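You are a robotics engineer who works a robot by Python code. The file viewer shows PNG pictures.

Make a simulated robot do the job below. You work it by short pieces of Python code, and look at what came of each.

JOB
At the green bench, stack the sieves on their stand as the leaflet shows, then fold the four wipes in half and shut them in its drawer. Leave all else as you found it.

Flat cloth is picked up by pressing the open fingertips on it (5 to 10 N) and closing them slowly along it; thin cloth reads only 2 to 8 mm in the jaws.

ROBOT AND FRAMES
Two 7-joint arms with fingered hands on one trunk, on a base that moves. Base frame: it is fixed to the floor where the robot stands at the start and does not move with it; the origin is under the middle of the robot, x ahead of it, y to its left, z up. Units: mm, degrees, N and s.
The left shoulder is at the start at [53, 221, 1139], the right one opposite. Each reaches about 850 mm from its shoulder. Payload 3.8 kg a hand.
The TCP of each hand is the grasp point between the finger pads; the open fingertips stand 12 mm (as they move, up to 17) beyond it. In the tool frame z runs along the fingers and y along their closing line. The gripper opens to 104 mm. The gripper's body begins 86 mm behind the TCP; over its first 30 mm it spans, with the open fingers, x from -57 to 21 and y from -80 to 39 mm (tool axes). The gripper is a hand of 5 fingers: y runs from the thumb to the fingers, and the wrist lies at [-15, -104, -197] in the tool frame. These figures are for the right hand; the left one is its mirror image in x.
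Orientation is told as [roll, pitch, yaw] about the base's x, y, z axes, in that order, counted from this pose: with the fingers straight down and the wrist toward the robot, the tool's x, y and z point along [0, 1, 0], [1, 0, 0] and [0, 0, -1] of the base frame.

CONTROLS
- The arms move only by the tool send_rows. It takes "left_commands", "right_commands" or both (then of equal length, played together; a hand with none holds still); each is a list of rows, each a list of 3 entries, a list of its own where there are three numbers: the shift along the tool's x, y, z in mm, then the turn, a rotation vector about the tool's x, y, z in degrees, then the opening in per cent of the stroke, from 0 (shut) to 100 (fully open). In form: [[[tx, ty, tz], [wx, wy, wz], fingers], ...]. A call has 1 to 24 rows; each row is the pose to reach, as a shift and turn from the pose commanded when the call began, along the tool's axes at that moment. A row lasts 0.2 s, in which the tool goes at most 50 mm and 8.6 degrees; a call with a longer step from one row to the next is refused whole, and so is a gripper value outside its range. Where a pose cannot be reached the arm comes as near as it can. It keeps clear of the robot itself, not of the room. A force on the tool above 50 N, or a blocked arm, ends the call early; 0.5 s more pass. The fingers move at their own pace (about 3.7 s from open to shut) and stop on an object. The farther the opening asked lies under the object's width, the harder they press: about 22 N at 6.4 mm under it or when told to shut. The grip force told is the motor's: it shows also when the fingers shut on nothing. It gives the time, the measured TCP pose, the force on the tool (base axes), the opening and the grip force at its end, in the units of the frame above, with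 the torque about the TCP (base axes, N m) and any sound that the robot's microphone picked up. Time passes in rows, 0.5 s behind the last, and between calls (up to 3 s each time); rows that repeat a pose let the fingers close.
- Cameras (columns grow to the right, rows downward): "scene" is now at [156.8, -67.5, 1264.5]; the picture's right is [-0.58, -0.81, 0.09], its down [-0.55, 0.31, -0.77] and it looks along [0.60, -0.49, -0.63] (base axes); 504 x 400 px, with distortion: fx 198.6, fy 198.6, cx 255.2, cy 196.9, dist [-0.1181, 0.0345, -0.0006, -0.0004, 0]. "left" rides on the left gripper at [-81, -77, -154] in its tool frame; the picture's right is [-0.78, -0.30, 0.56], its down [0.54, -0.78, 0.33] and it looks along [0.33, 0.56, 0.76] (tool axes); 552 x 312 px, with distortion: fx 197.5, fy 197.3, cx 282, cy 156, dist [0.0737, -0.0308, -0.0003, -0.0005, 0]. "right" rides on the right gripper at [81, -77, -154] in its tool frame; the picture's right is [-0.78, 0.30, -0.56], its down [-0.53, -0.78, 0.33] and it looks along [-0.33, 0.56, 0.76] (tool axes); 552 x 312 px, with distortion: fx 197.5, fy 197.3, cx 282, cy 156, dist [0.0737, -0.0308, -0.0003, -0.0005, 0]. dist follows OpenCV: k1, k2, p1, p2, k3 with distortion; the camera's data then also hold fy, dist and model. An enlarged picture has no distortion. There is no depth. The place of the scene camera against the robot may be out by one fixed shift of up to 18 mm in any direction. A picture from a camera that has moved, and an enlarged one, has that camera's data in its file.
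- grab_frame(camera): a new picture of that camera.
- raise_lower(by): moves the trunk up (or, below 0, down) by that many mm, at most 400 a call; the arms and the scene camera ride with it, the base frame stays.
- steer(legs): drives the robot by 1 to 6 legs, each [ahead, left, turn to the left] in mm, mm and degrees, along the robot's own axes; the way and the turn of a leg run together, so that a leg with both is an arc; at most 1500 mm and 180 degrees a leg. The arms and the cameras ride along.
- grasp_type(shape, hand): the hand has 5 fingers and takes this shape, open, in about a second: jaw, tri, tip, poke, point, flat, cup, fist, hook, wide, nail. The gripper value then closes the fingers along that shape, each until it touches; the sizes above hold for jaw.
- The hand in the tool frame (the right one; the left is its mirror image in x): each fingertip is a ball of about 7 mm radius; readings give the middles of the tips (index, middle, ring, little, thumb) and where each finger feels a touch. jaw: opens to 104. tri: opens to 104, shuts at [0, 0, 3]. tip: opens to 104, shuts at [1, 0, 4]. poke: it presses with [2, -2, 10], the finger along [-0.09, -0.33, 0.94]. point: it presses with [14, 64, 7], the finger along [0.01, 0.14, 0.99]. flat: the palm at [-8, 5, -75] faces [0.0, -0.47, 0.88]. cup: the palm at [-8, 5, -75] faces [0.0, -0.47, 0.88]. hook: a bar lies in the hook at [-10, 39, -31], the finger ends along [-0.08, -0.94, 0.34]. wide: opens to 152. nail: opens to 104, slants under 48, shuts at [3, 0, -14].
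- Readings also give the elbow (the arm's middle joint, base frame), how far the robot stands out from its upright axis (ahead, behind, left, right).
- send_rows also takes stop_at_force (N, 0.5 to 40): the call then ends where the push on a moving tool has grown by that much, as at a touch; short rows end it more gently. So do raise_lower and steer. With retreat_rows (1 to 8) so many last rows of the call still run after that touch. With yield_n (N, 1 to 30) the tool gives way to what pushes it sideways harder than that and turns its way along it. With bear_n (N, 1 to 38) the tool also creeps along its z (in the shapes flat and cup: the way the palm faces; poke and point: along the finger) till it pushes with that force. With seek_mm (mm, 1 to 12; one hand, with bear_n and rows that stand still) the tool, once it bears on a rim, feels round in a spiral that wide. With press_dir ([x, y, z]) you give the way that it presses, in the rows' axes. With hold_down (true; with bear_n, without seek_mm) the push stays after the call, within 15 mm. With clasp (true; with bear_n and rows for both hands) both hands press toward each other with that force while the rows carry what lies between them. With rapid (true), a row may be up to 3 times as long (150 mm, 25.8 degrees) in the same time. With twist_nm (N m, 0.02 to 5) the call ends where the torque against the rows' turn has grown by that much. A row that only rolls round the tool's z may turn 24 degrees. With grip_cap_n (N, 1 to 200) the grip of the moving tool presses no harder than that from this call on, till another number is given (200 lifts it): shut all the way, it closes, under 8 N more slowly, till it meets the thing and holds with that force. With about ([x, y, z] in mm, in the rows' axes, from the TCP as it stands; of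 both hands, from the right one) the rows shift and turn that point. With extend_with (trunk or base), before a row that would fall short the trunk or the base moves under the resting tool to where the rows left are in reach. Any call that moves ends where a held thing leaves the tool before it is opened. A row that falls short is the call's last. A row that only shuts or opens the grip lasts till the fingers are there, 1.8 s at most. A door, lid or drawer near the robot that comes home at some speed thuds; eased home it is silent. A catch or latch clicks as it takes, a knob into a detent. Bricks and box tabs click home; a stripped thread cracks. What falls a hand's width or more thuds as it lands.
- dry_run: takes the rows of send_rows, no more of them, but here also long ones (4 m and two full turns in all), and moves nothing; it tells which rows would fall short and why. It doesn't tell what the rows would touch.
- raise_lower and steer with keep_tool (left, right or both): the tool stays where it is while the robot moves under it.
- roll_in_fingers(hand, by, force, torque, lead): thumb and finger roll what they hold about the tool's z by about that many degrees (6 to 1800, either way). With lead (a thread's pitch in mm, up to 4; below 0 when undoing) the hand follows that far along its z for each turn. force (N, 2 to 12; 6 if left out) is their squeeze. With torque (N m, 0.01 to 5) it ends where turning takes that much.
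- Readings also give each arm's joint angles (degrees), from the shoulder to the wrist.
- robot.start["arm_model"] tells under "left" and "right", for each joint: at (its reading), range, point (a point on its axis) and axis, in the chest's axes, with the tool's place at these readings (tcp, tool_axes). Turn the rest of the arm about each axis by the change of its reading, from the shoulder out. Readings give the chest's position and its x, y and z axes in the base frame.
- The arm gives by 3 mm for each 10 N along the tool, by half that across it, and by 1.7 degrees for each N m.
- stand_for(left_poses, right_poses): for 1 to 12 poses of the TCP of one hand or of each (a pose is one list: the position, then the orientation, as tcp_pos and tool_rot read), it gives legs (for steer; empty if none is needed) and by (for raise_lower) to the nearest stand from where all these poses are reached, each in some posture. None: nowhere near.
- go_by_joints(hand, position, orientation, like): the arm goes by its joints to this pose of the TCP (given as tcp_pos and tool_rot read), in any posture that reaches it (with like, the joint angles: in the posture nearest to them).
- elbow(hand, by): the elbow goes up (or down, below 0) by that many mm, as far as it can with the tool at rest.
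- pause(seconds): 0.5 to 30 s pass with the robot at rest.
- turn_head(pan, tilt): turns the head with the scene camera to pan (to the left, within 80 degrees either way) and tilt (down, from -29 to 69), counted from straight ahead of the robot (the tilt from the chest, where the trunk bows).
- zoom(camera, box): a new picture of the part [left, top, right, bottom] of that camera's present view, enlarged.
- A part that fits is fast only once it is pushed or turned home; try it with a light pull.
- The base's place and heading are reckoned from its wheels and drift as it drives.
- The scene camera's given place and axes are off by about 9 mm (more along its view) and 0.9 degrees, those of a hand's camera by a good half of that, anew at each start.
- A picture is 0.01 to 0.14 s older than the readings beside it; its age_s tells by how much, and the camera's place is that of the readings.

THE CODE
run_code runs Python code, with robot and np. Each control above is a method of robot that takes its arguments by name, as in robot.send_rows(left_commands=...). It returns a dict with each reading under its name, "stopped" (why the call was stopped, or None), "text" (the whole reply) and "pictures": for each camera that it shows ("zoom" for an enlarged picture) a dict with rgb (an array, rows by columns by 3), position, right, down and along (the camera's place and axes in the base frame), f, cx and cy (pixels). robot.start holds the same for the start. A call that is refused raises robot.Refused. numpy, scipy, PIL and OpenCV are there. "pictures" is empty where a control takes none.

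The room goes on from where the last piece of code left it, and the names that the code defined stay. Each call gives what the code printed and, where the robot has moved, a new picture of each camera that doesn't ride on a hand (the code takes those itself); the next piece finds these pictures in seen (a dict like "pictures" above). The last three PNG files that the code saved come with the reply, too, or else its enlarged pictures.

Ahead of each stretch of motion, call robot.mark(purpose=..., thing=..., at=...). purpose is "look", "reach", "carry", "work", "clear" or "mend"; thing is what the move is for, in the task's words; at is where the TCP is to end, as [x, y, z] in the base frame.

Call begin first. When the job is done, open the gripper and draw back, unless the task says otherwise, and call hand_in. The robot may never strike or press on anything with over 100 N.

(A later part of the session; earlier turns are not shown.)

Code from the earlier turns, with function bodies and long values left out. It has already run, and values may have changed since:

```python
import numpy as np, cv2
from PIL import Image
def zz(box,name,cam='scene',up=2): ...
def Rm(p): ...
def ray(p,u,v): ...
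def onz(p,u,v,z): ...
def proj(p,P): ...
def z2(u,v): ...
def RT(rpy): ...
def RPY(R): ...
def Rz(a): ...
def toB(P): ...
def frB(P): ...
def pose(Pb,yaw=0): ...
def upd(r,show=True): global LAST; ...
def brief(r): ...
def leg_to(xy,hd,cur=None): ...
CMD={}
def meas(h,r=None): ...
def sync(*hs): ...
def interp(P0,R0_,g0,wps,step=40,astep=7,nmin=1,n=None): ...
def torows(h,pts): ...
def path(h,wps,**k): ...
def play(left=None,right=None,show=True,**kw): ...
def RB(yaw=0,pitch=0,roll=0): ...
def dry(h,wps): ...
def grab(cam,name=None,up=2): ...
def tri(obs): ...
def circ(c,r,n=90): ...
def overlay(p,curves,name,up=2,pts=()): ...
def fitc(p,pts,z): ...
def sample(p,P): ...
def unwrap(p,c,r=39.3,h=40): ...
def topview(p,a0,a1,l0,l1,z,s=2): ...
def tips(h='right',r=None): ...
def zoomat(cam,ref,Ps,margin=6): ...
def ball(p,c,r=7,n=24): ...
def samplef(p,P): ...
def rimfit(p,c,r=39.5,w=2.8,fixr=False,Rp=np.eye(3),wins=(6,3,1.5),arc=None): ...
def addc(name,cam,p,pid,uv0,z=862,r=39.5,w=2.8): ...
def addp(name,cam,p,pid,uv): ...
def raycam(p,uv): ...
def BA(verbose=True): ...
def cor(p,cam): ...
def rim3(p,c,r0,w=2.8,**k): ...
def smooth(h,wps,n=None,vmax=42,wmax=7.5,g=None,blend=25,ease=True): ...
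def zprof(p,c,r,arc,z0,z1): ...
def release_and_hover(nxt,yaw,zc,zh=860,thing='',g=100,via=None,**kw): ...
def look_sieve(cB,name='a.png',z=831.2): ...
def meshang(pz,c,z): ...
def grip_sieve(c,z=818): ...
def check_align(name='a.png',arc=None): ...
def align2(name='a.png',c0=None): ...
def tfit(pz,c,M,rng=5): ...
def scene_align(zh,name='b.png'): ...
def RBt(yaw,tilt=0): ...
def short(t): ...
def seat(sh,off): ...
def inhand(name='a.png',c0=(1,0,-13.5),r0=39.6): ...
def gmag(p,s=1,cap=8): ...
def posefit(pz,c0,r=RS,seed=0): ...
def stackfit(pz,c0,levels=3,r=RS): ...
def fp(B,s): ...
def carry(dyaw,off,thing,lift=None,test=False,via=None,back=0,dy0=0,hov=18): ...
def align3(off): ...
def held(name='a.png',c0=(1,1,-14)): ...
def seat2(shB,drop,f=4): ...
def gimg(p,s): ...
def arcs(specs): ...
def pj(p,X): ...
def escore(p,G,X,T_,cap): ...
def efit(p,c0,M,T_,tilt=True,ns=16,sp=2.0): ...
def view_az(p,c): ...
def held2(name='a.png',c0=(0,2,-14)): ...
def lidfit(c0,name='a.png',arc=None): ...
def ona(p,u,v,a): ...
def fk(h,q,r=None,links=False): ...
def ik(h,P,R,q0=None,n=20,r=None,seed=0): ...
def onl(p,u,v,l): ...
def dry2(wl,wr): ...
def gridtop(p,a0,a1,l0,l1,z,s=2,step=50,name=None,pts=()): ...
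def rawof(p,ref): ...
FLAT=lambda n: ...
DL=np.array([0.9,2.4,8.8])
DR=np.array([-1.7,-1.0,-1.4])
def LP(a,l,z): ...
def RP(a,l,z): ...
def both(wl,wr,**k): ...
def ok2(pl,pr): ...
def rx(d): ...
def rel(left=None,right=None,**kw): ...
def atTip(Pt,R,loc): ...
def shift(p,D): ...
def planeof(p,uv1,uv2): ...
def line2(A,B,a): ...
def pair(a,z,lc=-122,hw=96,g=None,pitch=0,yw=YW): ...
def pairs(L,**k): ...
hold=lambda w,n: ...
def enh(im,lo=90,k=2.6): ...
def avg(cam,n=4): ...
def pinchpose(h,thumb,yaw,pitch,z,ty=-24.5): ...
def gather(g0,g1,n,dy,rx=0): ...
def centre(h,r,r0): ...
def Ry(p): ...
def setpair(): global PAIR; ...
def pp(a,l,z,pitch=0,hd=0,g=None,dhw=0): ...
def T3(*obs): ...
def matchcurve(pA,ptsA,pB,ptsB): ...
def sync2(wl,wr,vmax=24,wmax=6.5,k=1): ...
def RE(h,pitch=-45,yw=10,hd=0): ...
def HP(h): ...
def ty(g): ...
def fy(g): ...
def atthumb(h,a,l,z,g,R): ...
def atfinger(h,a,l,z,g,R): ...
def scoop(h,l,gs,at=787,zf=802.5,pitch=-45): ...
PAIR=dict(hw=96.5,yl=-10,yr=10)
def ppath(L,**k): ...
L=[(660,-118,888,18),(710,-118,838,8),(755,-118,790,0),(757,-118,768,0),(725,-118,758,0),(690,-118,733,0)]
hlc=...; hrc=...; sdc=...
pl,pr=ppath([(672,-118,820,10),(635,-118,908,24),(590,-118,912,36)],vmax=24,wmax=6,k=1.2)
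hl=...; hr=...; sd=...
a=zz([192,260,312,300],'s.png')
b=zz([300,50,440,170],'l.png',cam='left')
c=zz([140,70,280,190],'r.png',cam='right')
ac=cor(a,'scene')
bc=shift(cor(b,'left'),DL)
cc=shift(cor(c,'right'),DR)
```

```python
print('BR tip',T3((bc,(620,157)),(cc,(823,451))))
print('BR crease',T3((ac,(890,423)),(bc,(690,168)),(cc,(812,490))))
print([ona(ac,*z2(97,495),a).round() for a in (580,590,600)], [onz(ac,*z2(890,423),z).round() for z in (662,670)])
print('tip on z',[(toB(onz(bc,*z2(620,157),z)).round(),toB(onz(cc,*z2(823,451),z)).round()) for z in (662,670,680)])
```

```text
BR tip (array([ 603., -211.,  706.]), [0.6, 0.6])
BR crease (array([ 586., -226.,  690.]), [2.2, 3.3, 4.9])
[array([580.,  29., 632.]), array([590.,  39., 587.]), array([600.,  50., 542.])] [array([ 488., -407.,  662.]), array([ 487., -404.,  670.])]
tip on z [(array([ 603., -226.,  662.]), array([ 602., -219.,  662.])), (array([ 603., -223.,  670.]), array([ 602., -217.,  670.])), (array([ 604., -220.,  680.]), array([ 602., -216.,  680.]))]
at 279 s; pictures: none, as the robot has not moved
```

```python
PAIR['hw']=91.5
L=[(602,-118,878,32),(652,-118,862,20),(708,-118,840,6),(750,-118,792,-7),(755,-118,756,-13),(722,-118,752,-7),(690,-118,732,0)]
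pl,pr=ppath(L,vmax=18,wmax=6,k=0.8)
print(len(pl),np.array([toB(x[0])-DR for x in pr]).round()[:,[0,2]].tolist())
if ok2(pl,pr):
    robot.mark(purpose='work',thing='white wipe',at=pr[-1][0].tolist())
    r=play(left=pl,right=pr)
    def look_drawer(z=662,lo=70,k=2.2):
        global sd,hl,hr,hlc,hrc,sdc
        sd=zz([185,205,315,295],'s.png'); hl=avg('left'); hr=avg('right')
        hlc=shift(cor(hl,'left'),DL); hrc=shift(cor(hr,'right'),DR); sdc=cor(sd,'scene')
        for p,n in ((hlc,'l.png'),(hrc,'r.png')):
            Image.fromarray(enh(gridtop(p,570,800,-290,70,z,s=3),lo,k)).save(n)
    look_drawer()
```

```text
19 [[593.0, 903.0], [599.0, 886.0], [611.0, 875.0], [629.0, 869.0], [646.0, 864.0], [663.0, 858.0], [680.0, 851.0], [697.0, 845.0], [712.0, 836.0], [724.0, 822.0], [736.0, 808.0], [747.0, 795.0], [752.0, 778.0], [754.0, 761.0], [741.0, 754.0], [723.0, 751.0], [708.0, 743.0], [695.0, 735.0], [690.0, 732.0]]
t=283.5 stop=None
 left: B[691.9 -23.4 739.1] rpyB[  0.1  -0.1 -10.1] F[ 0.3  0.2 -0.5] T[-0.13, -0.01, -0.06] op0.0 g22.2 q[55.7, 49.0, -83.9, 125.5, 15.5, -72.1, 74.8] elB[497.  321.3 986.3]
 right: B[ 690.9 -213.6  728.7] rpyB[-0.3 -0.2  9.7] F[-0.1  0.6  0.3] T[0.02, -0.0, 0.02] op0.0 g21.9 q[78.8, 53.1, -109.3, 126.0, 17.5, -62.9, 87.1] elB[ 514.2 -538.8 1052.9]
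  >> left joints allow a turn about the tool's z of: [240.0, -100.0] | right joints allow a turn about the tool's z of: [100.0, -50.0]
at 284 s; pictures: scene, s.png, l.png, r.png
```

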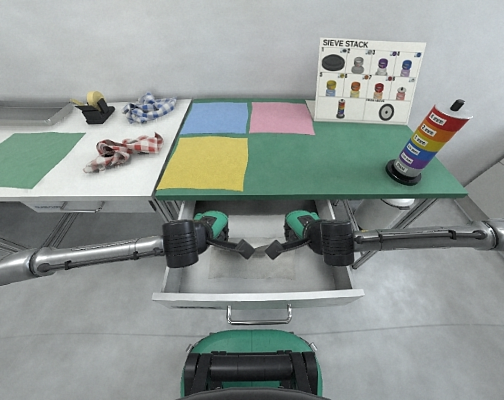

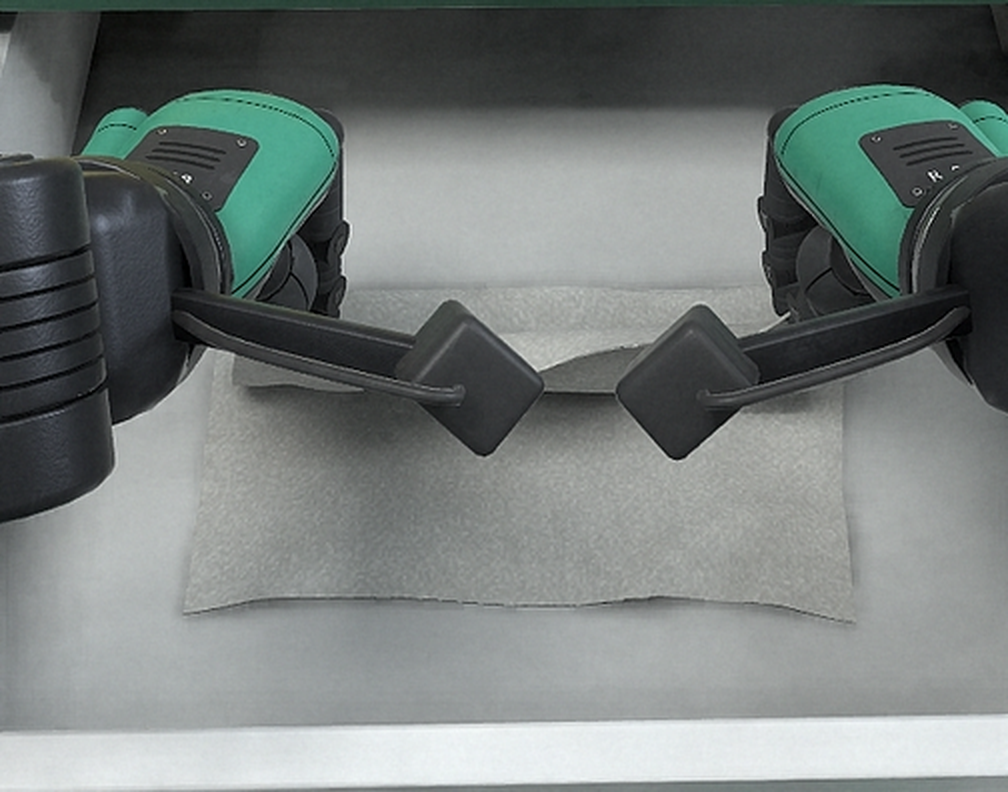

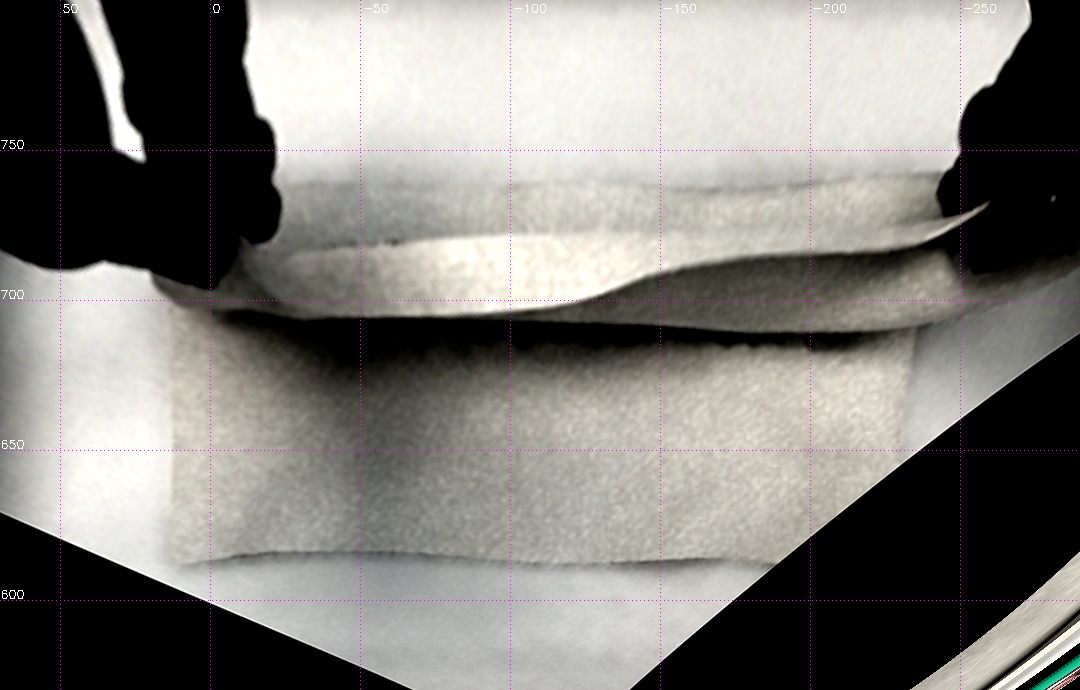

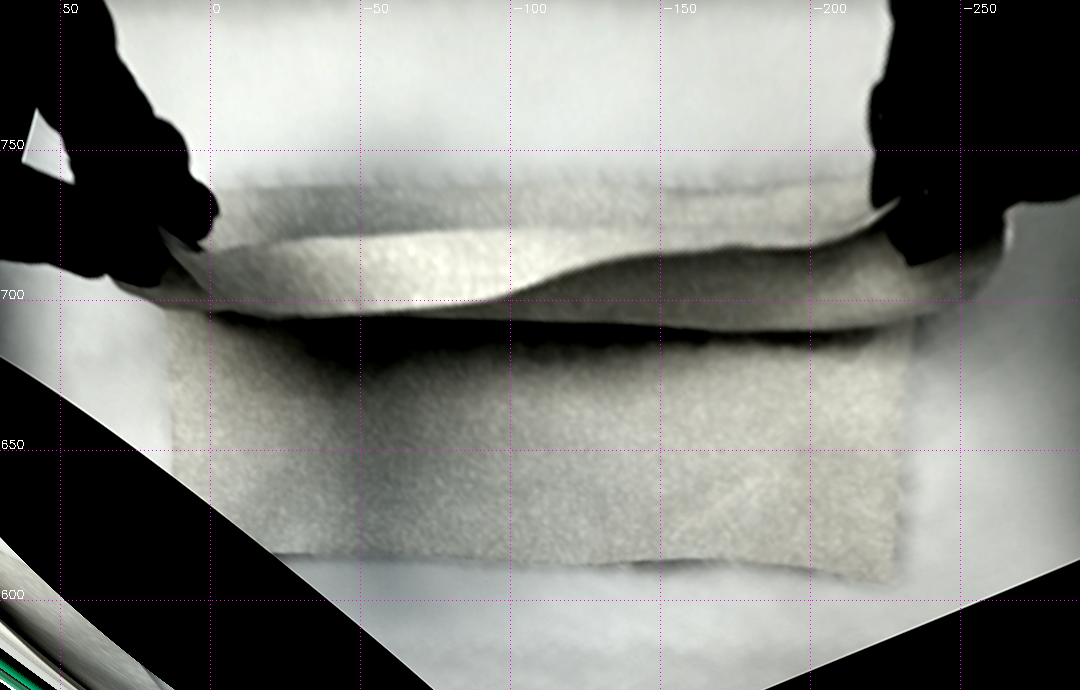

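```python
def finish_fold(aL,aR,lL,lR,zf,thing,lift=True):
    RL_=RE('left',3); RR_=RE('right',3)
    wl=[(LP(aL+16,lL,zf+45),RL_,0),(LP(aL,lL,zf+18),RL_,0)]; wr=[(RP(aR+16,lR,zf+45),RR_,0),(RP(aR,lR,zf+18),RR_,0)]
    pl,pr=sync2(wl,wr,vmax=16,k=0.8)
    pl+=[pl[-1],(wl[-1][0],RL_,30)]; pr+=[pr[-1],(wr[-1][0],RR_,30)]
    for dz,da in ((8,0),(24,3),(45,10),(58,16)):
        pl.append((wl[-1][0]+frB([da,0,dz]),RL_,35)); pr.append((wr[-1][0]+frB([da,0,dz]),RR_,35))
    if ok2(pl,pr):
        robot.mark(purpose='work',thing=thing,at=wr[-1][0].tolist())
        k=len(pl)-5
        r=play(left=pl[:k],right=pr[:k])
        robot.mark(purpose='clear',thing=thing,at=pr[-1][0].tolist())
        r=play(left=pl[k:],right=pr[k:]); return r
sync()
r=finish_fold(638,626,-17,-200,662,'white wipe')
look_drawer()
```

```text
t=285.6 stop=None
 left: B[639.3 -14.2 689.1] rpyB[ -0.4   2.8 -10. ] F[ 0.1  0.4 -0.3] T[-0.09, -0.02, -0.03] op0.0 g21.6 q[48.2, 51.0, -87.5, 126.2, 7.7, -69.9, 78.9] elB[471.6 328.7 970.9]
 right: B[ 623.8 -201.5  679.4] rpyB[ 0.3  3.  10.2] F[0.2 0.1 0.9] T[0.03, -0.02, 0.01] op0.0 g22.2 q[70.6, 50.6, -113.4, 127.2, 8.1, -65.9, 93.6] elB[ 507.2 -530.6 1021.1]
  >> left joints allow a turn about the tool's z of: [60.0, -60.0] | right joints allow a turn about the tool's z of: [100.0, -60.0]
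t=287.7 stop=None
 left: B[655.4 -14.4 747.7] rpyB[ -0.4   2.8 -10. ] F[-0.1  1.1 -0.5] T[-0.17, -0.05, -0.07] op35.0 g0.1 q[54.9, 52.9, -84.1, 132.3, 17.4, -75.1, 75.8] elB[485.3 335.2 992.2]
 right: B[ 639.8 -201.9  737. ] rpyB[ 0.3  3.  10.1] F[ 0.3  0.2 -0.5] T[-0.01, 0.03, 0.0] op36.8 g0.0 q[78.0, 53.8, -110.2, 133.7, 18.2, -68.9, 88.9] elB[ 510.1 -542.3 1050. ]
  >> left joints allow a turn about the tool's z of: [240.0, -50.0] | right joints allow a turn about the tool's z of: [90.0, -60.0]
at 288 s; pictures: scene, s.png, l.png, r.png
```

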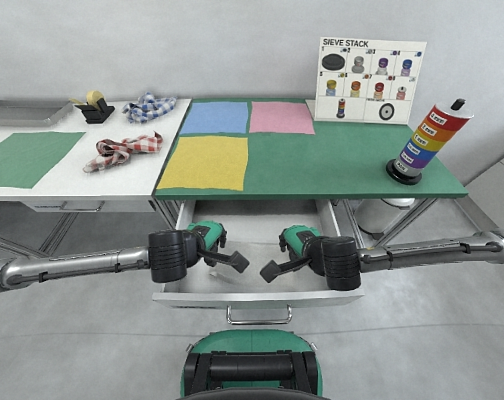

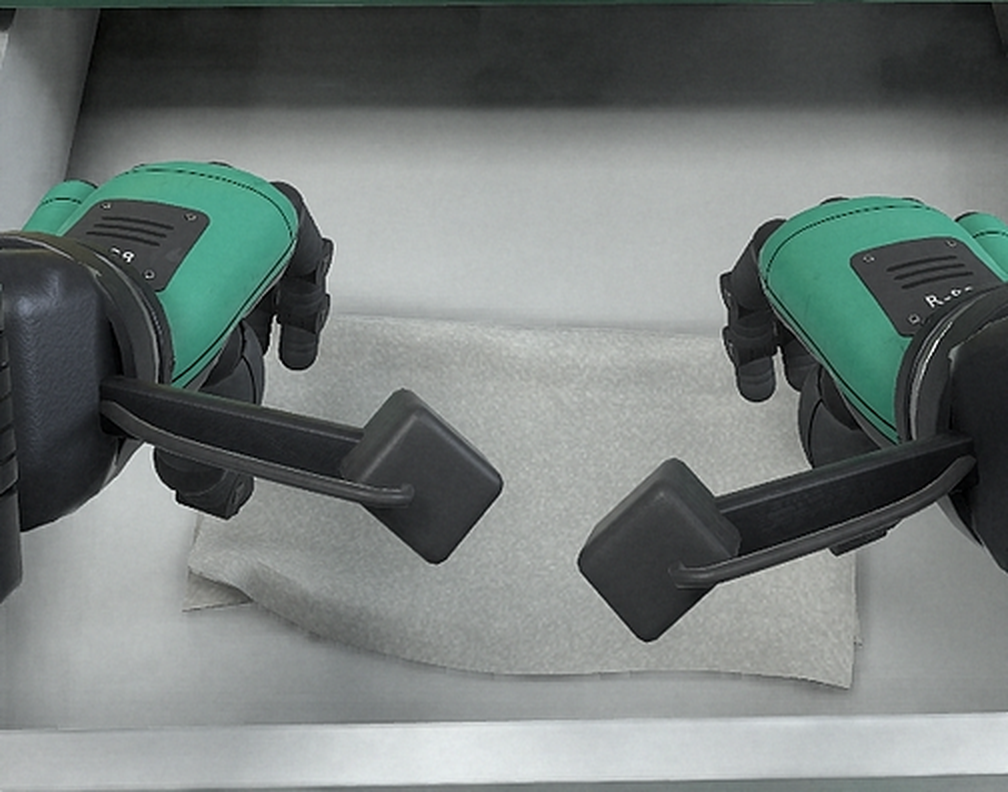

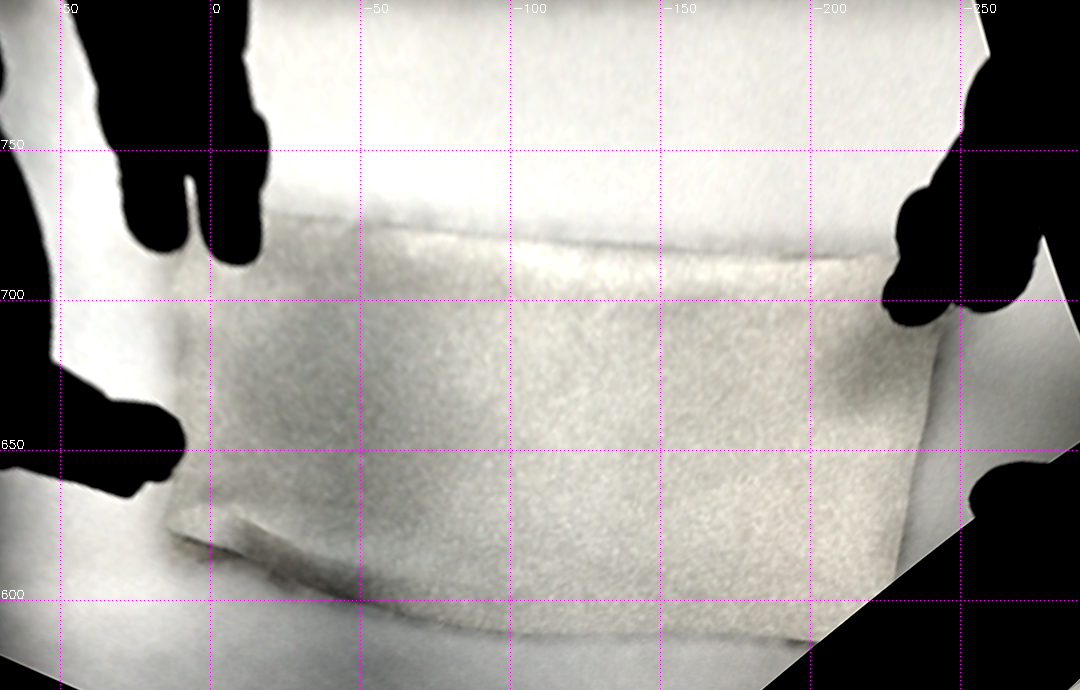

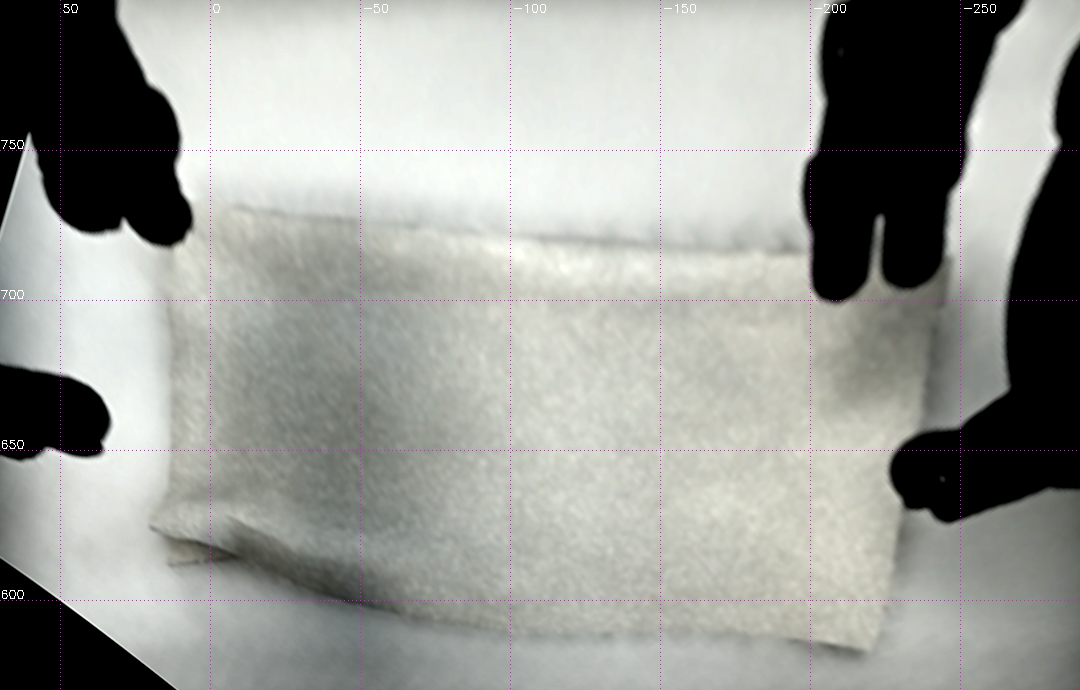

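```python
a=zz([203,265,243,295],'s.png'); im=cv2.resize(a['rgb'],None,fx=2,fy=2,interpolation=cv2.INTER_CUBIC); Image.fromarray(enh(im,60,1.9)).save('s.png')
sw=zz([150,85,330,205],'w.png'); swc=cor(sw,'scene'); gridtop(swc,780,1380,-400,200,793,s=1.6,name='t.png')
```

```text
at 288 s; pictures: s.png, w.png, t.png
```

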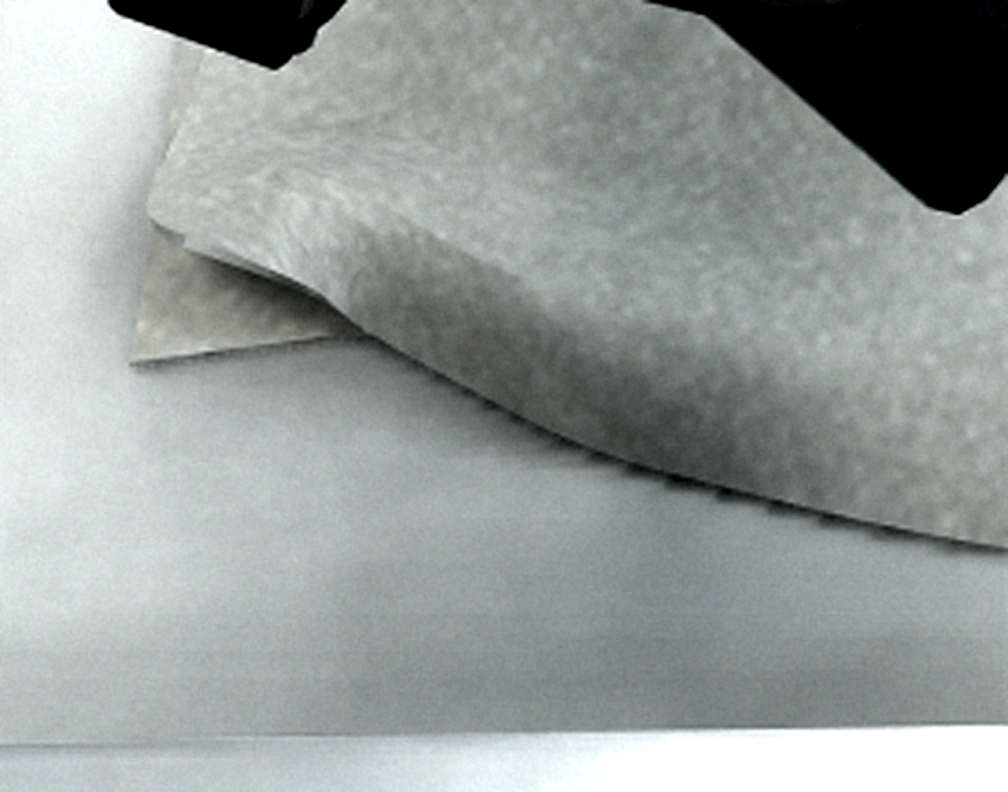

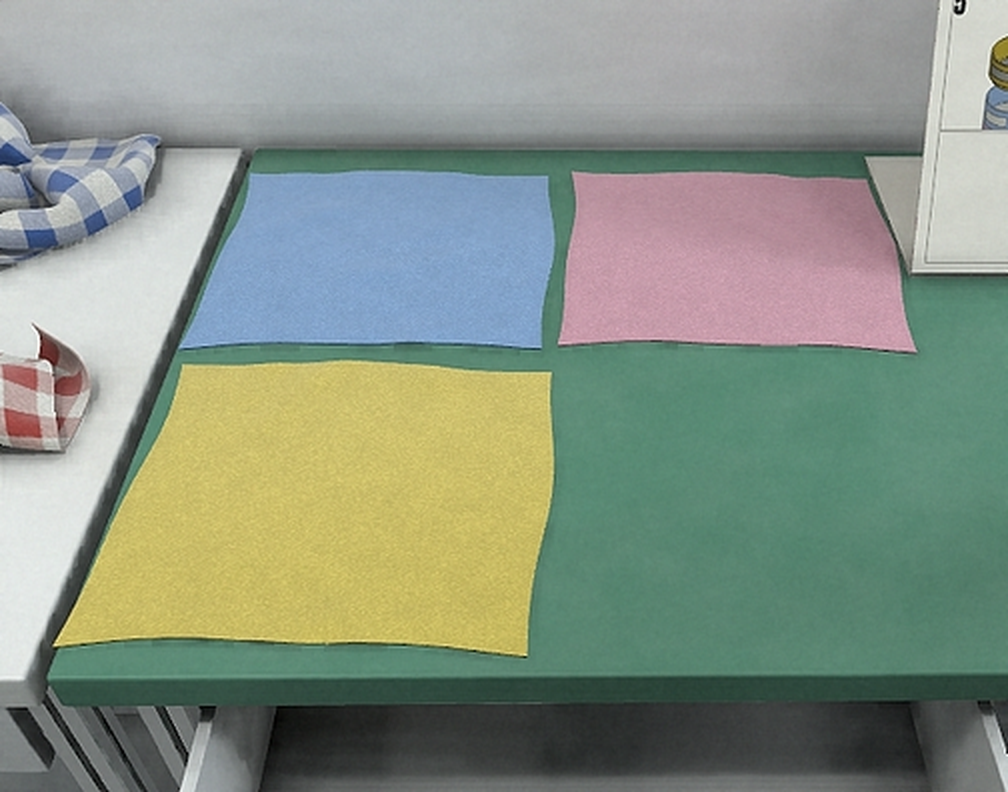

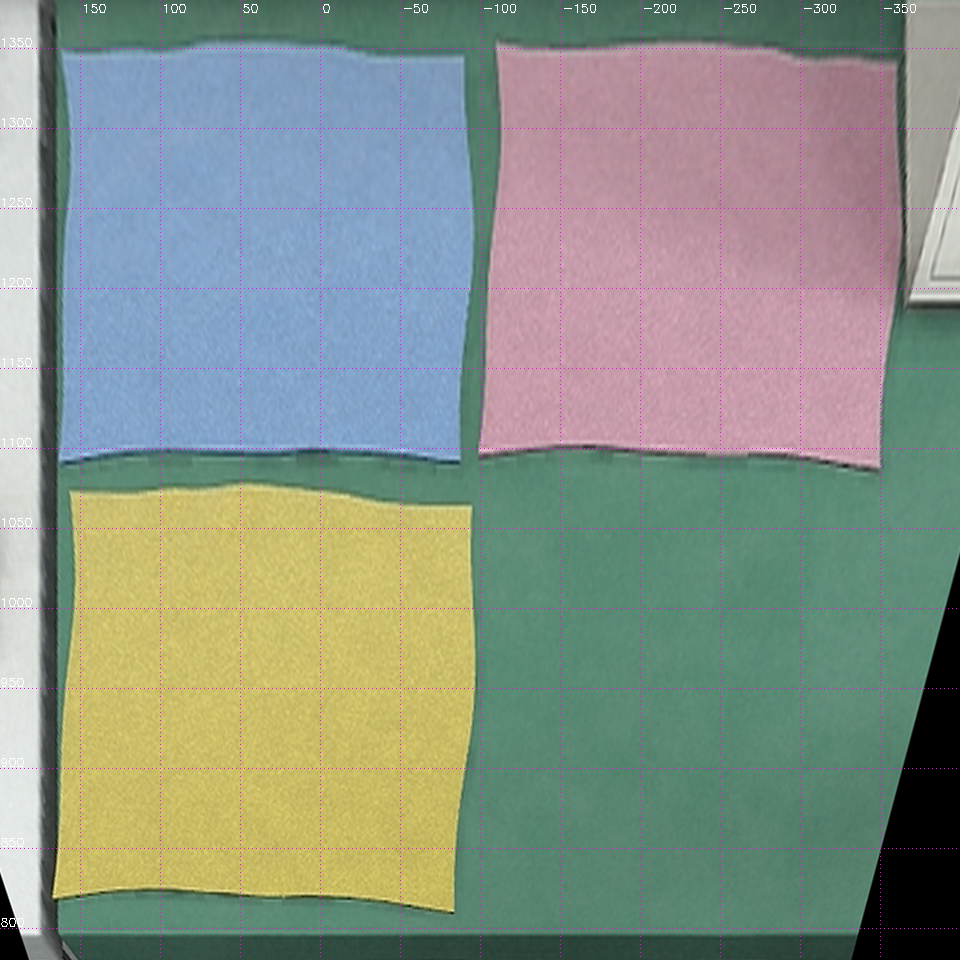

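```python
sync()
def fpose(h,af,l,zf,g,pitch=-45):
    R=RE(h,pitch); f=toB(R@np.array([0,fy(g),4.0])*1000)/1000
    return (HP(h)(af-f[0],l,zf-f[2]),R,g)
wl=[(LP(690,10,830),RE('left',-10),70),(LP(750,120,850),RE('left',-36),70),fpose('left',830,138,822,70),fpose('left',848,138,805,70)]
wr=[(RP(685,-180,825),RE('right',-10),70),(RP(745,-72,850),RE('right',-36),70),fpose('right',822,-56,822,70),fpose('right',839,-56,805,70)]
pl,pr=sync2(wl,wr,vmax=36,wmax=7.5)
print(len(pl),[(toB(p[0]+p[1]@np.array([0,ty(70),3]))-DL).round().tolist() for p in pl])
if ok2(pl,pr):
    robot.mark(purpose='reach',thing='yellow wipe',at=wr[-1][0].tolist())
    r=play(left=pl,right=pr); R_h=r
    print('tipsL',[(toB(t)-DL).round().tolist() for t in tips('left')]); print('tipsR',[(toB(t)-DR).round().tolist() for t in tips('right')])
    sd=zz([140,150,300,300],'s.png'); hl=grab('left','l.png'); hr=grab('right','r.png')
```

```text
11 [[617.0, -4.0, 753.0], [630.0, 5.0, 780.0], [642.0, 14.0, 807.0], [657.0, 34.0, 819.0], [675.0, 63.0, 820.0], [694.0, 92.0, 821.0], [713.0, 120.0, 819.0], [735.0, 134.0, 800.0], [758.0, 142.0, 773.0], [778.0, 145.0, 753.0], [786.0, 146.0, 744.0]]
t=290.4 stop=None
 left: B[815.2 139.6 785.1] rpyB[  9.7 -44.1 -13.9] F[-0.3  1.2 -0.1] T[-0.04, -0.04, -0.18] op73.1 g0.0 q[45.3, 69.5, -81.2, 114.5, -51.9, -49.2, 114.0] elB[ 421.8  383.8 1027.2]
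 right: B[804.4 -56.7 776.6] rpyB[ -9.9 -44.2  13.9] F[-0.2 -0.6  0.7] T[0.05, -0.06, 0.06] op71.4 g0.1 q[74.3, 16.7, -114.6, 98.9, -24.7, -84.8, 107.3] elB[ 589.4 -381.3  996.9]
  >> left joints allow a turn about the tool's z of: [50.0, -200.0] | right joints allow a turn about the tool's z of: [120.0, -110.0]
tipsL [[845.0, 120.0, 802.0], [848.0, 139.0, 804.0], [774.0, 163.0, 814.0], [770.0, 174.0, 819.0], [786.0, 144.0, 743.0]]
tipsR [[839.0, -39.0, 804.0], [840.0, -57.0, 806.0], [765.0, -81.0, 814.0], [761.0, -93.0, 821.0], [778.0, -65.0, 745.0]]
at 290 s; pictures: scene, s.png, l.png, r.png
```

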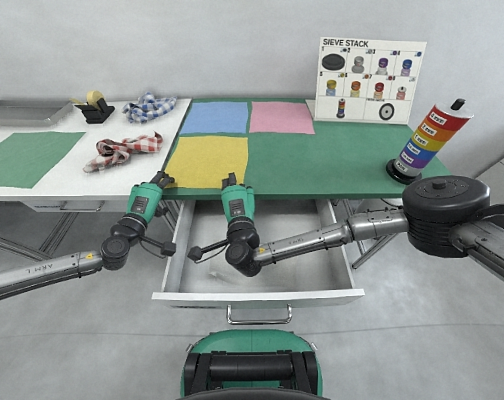

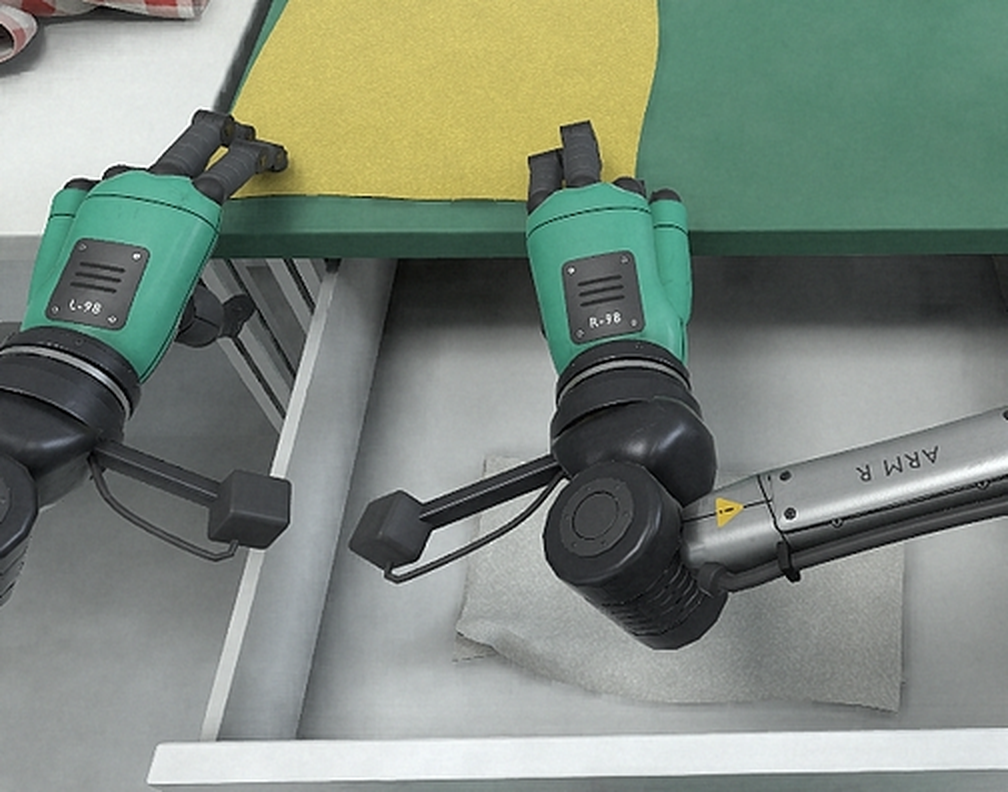

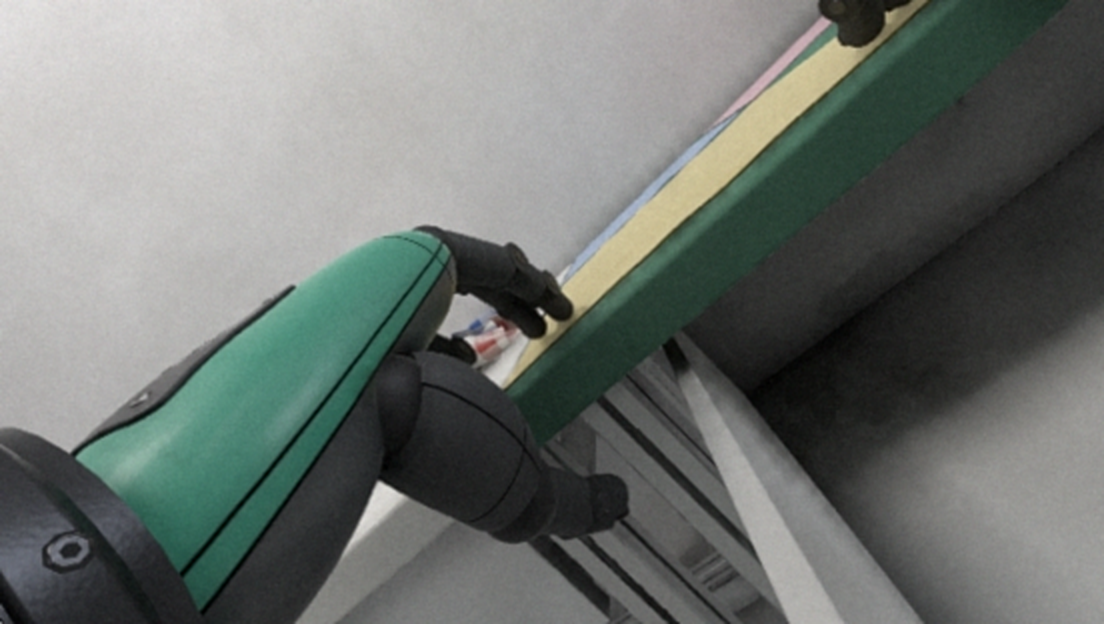

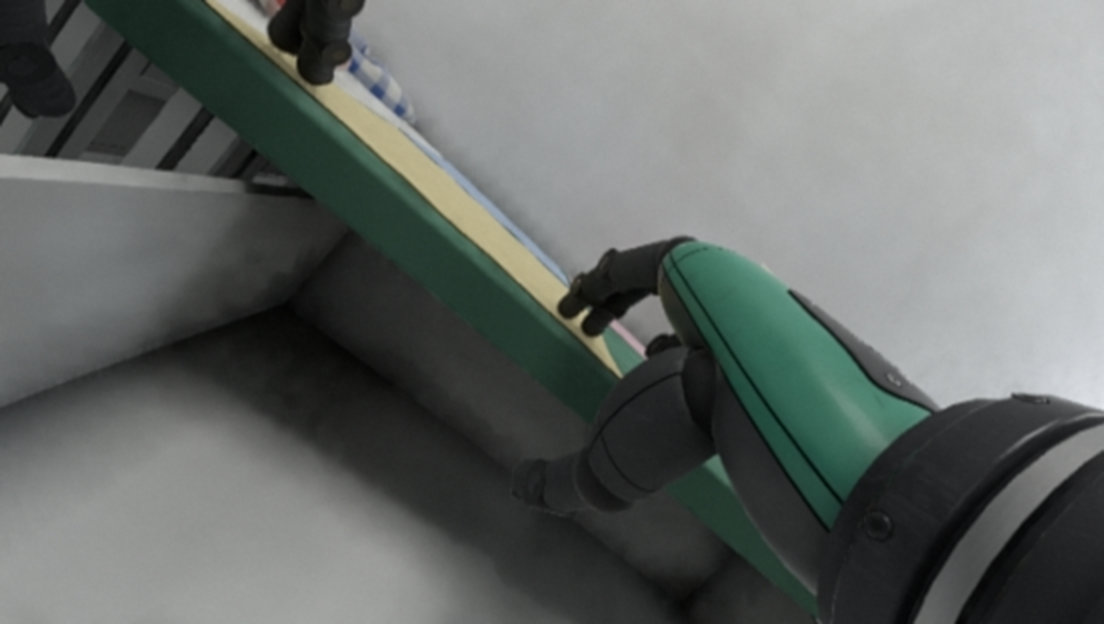

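```python
def dragrows(h,d,n,down,g,nst=2):
    R=CMD[h][1]; f=lambda v:(R.T@frB(v)).tolist()
    rows=[[f([0,0,-down]),[0,0,0],g]]*nst
    w=np.ones(n); w[0]=0.5; w[-1]=0.5; s=np.cumsum(w)/w.sum()
    return rows+[[f([d[0]*x,d[1]*x,-down]),[0,0,0],g] for x in s]
robot.mark(purpose='work',thing='yellow wipe',at=(CMD['right'][0]+frB([-37,0,-4])).tolist())
r=rel(dragrows('left',(-44,0),6,2.5,70,3),dragrows('right',(-37,0),6,4.5,70,3),bear_n=3,press_dir=[0,-0.7,0.71])
print('tipsL',[(toB(t)-DL).round().tolist() for t in tips('left')]); print('tipsR',[(toB(t)-DR).round().tolist() for t in tips('right')])
sd=zz([140,150,280,240],'s.png'); hl=grab('left','l.png'); hr=grab('right','r.png')
```

```text
t=292.7 stop=None
 left: B[772.4 141.1 781.6] rpyB[  9.8 -44.4 -13.8] F[2.4 0.9 3.4] T[-0.1, -0.15, -0.18] op74.2 g0.1 touch None
 right: B[769.4 -56.5 775.8] rpyB[ -9.7 -44.4  13.7] F[ 2.8 -0.   3. ] T[0.09, -0.1, 0.05] op71.0 g0.0 touch None
tipsL [[805.0, 123.0, 800.0], [805.0, 140.0, 801.0], [731.0, 164.0, 810.0], [727.0, 176.0, 815.0], [744.0, 146.0, 739.0]]
tipsR [[802.0, -39.0, 804.0], [807.0, -57.0, 806.0], [730.0, -80.0, 813.0], [726.0, -93.0, 820.0], [743.0, -64.0, 744.0]]
at 293 s; pictures: scene, s.png, l.png, r.png
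```

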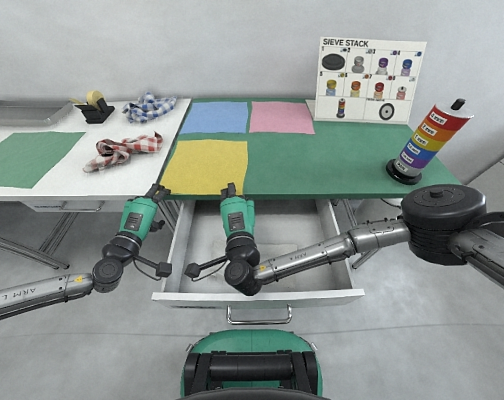

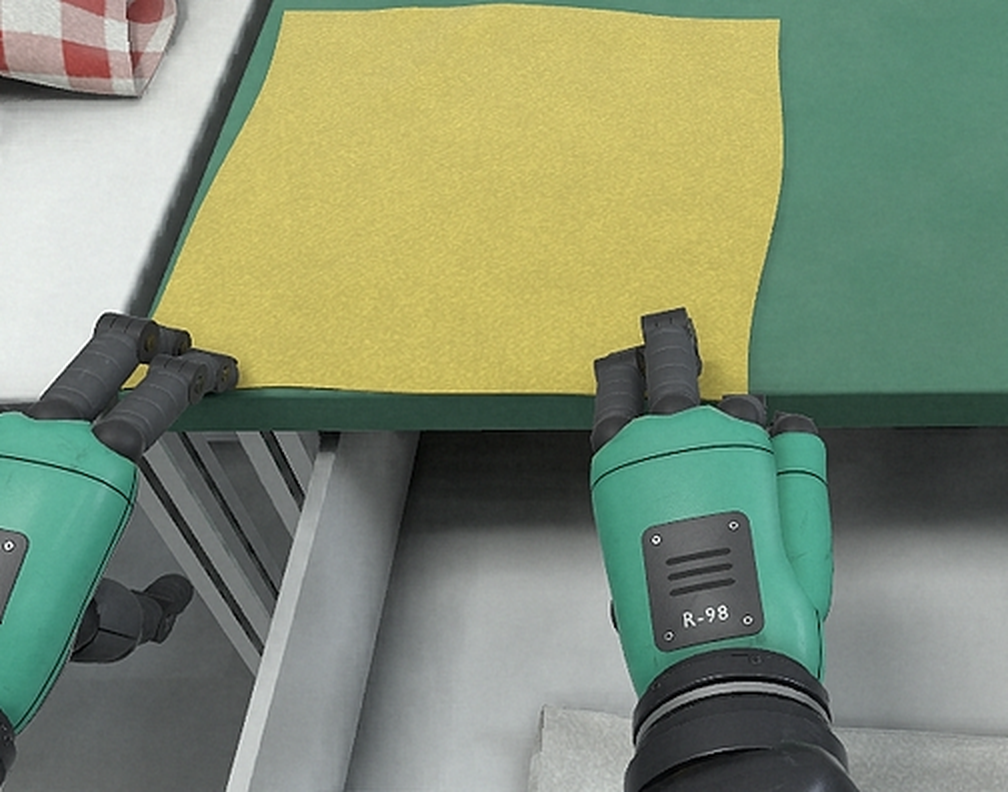

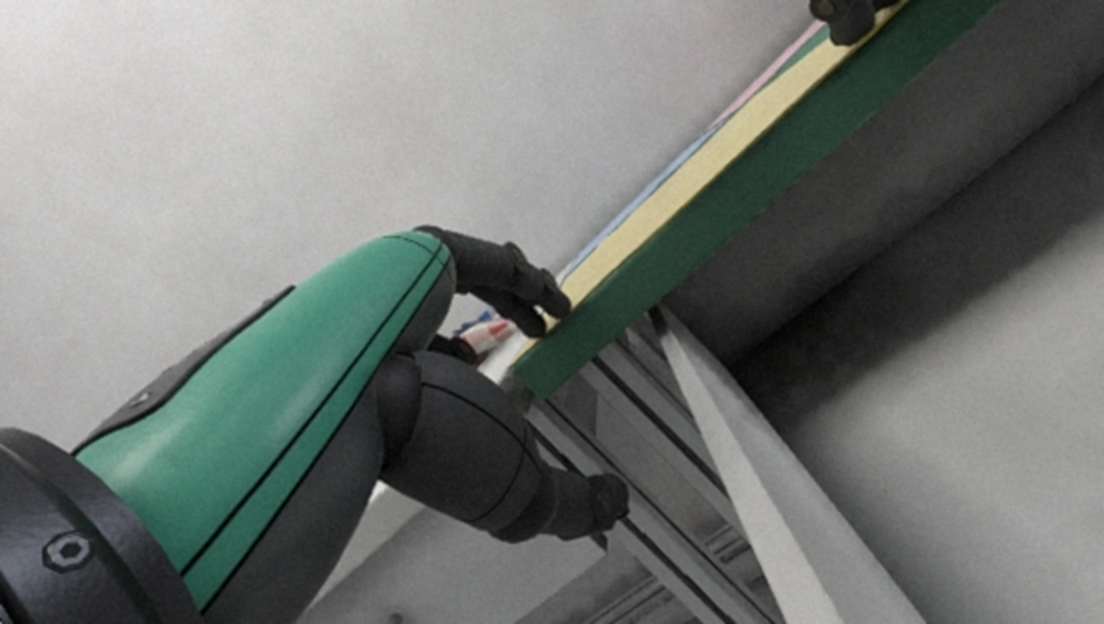

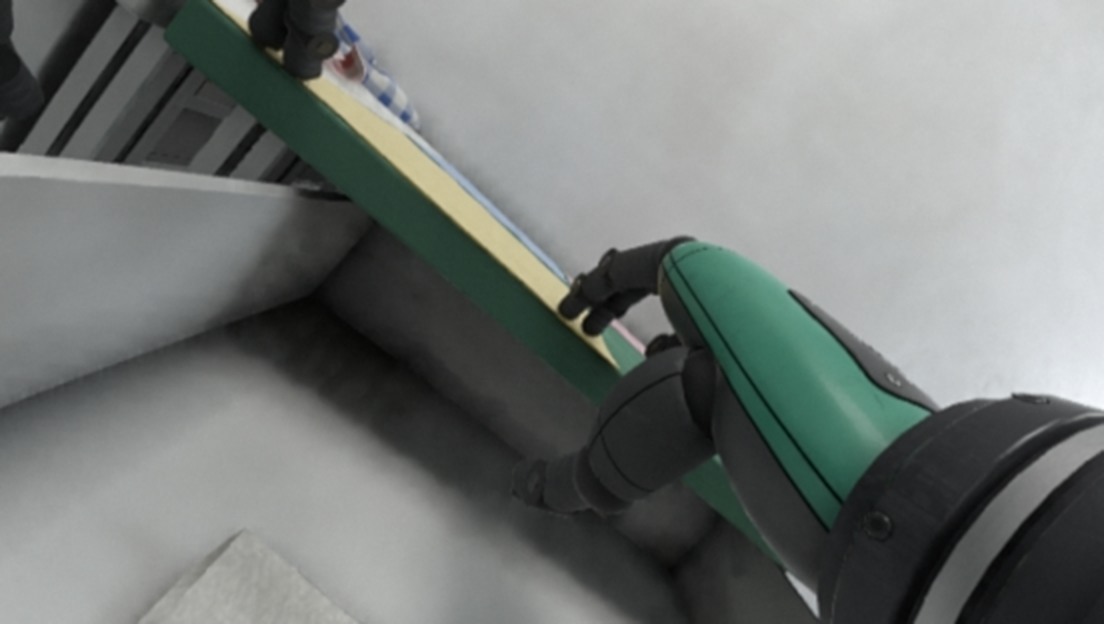

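```python
def hoprows(h,fwd,g,up=7):
    R=CMD[h][1]; f=lambda v:(R.T@frB(v)).tolist()
    return [[f(v),[0,0,0],g] for v in ([1,0,up],[fwd*0.55,0,up],[fwd,0,up*0.7],[fwd,0,0.5])]
r=rel(hoprows('left',27,70),hoprows('right',24,70))
r=rel(dragrows('left',(-25,0),5,1.0,70,4),dragrows('right',(-21,0),5,1.0,70,4),bear_n=7,press_dir=[0,-0.7,0.71])
print('tipsL',[(toB(t)-DL).round().tolist() for t in tips('left')]); print('tipsR',[(toB(t)-DR).round().tolist() for t in tips('right')])
sd=zz([140,150,280,240],'s.png'); hl=grab('left','l.png'); hr=grab('right','r.png')
```

```text
t=294.0 stop=None
 left: B[796.8 140.3 782.7] rpyB[  9.7 -44.5 -14. ] F[-2.6  0.8  2.9] T[-0.09, -0.18, -0.16] op73.1 g0.0 touch [[-8.5, 38.0, 7.7], None, None, None, None]
 right: B[789.6 -56.7 776.2] rpyB[ -9.7 -44.5  13.9] F[-2.6 -0.7  3.6] T[0.1, -0.17, 0.12] op71.4 g0.1 touch [[8.9, 38.3, 7.9], None, None, None, None]
t=296.3 stop=None
 left: B[776.9 141.1 779.6] rpyB[  9.9 -44.9 -13.9] F[6.1 1.  7.9] T[-0.15, -0.19, -0.22] op73.8 g0.0 touch [[-9.1, 42.1, 8.2], None, None, None, None]
 right: B[774.2 -57.6 773. ] rpyB[ -9.7 -44.7  13.6] F[6.2 0.3 7.8] T[0.09, -0.14, 0.03] op73.1 g0.1 touch [[9.7, 41.2, 8.5], None, None, None, None]
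tipsL [[809.0, 122.0, 800.0], [809.0, 140.0, 800.0], [735.0, 165.0, 807.0], [731.0, 176.0, 813.0], [748.0, 146.0, 737.0]]
tipsR [[811.0, -40.0, 804.0], [811.0, -58.0, 804.0], [734.0, -82.0, 810.0], [731.0, -94.0, 817.0], [748.0, -65.0, 741.0]]
at 296 s; pictures: scene, s.png, l.png, r.png
```

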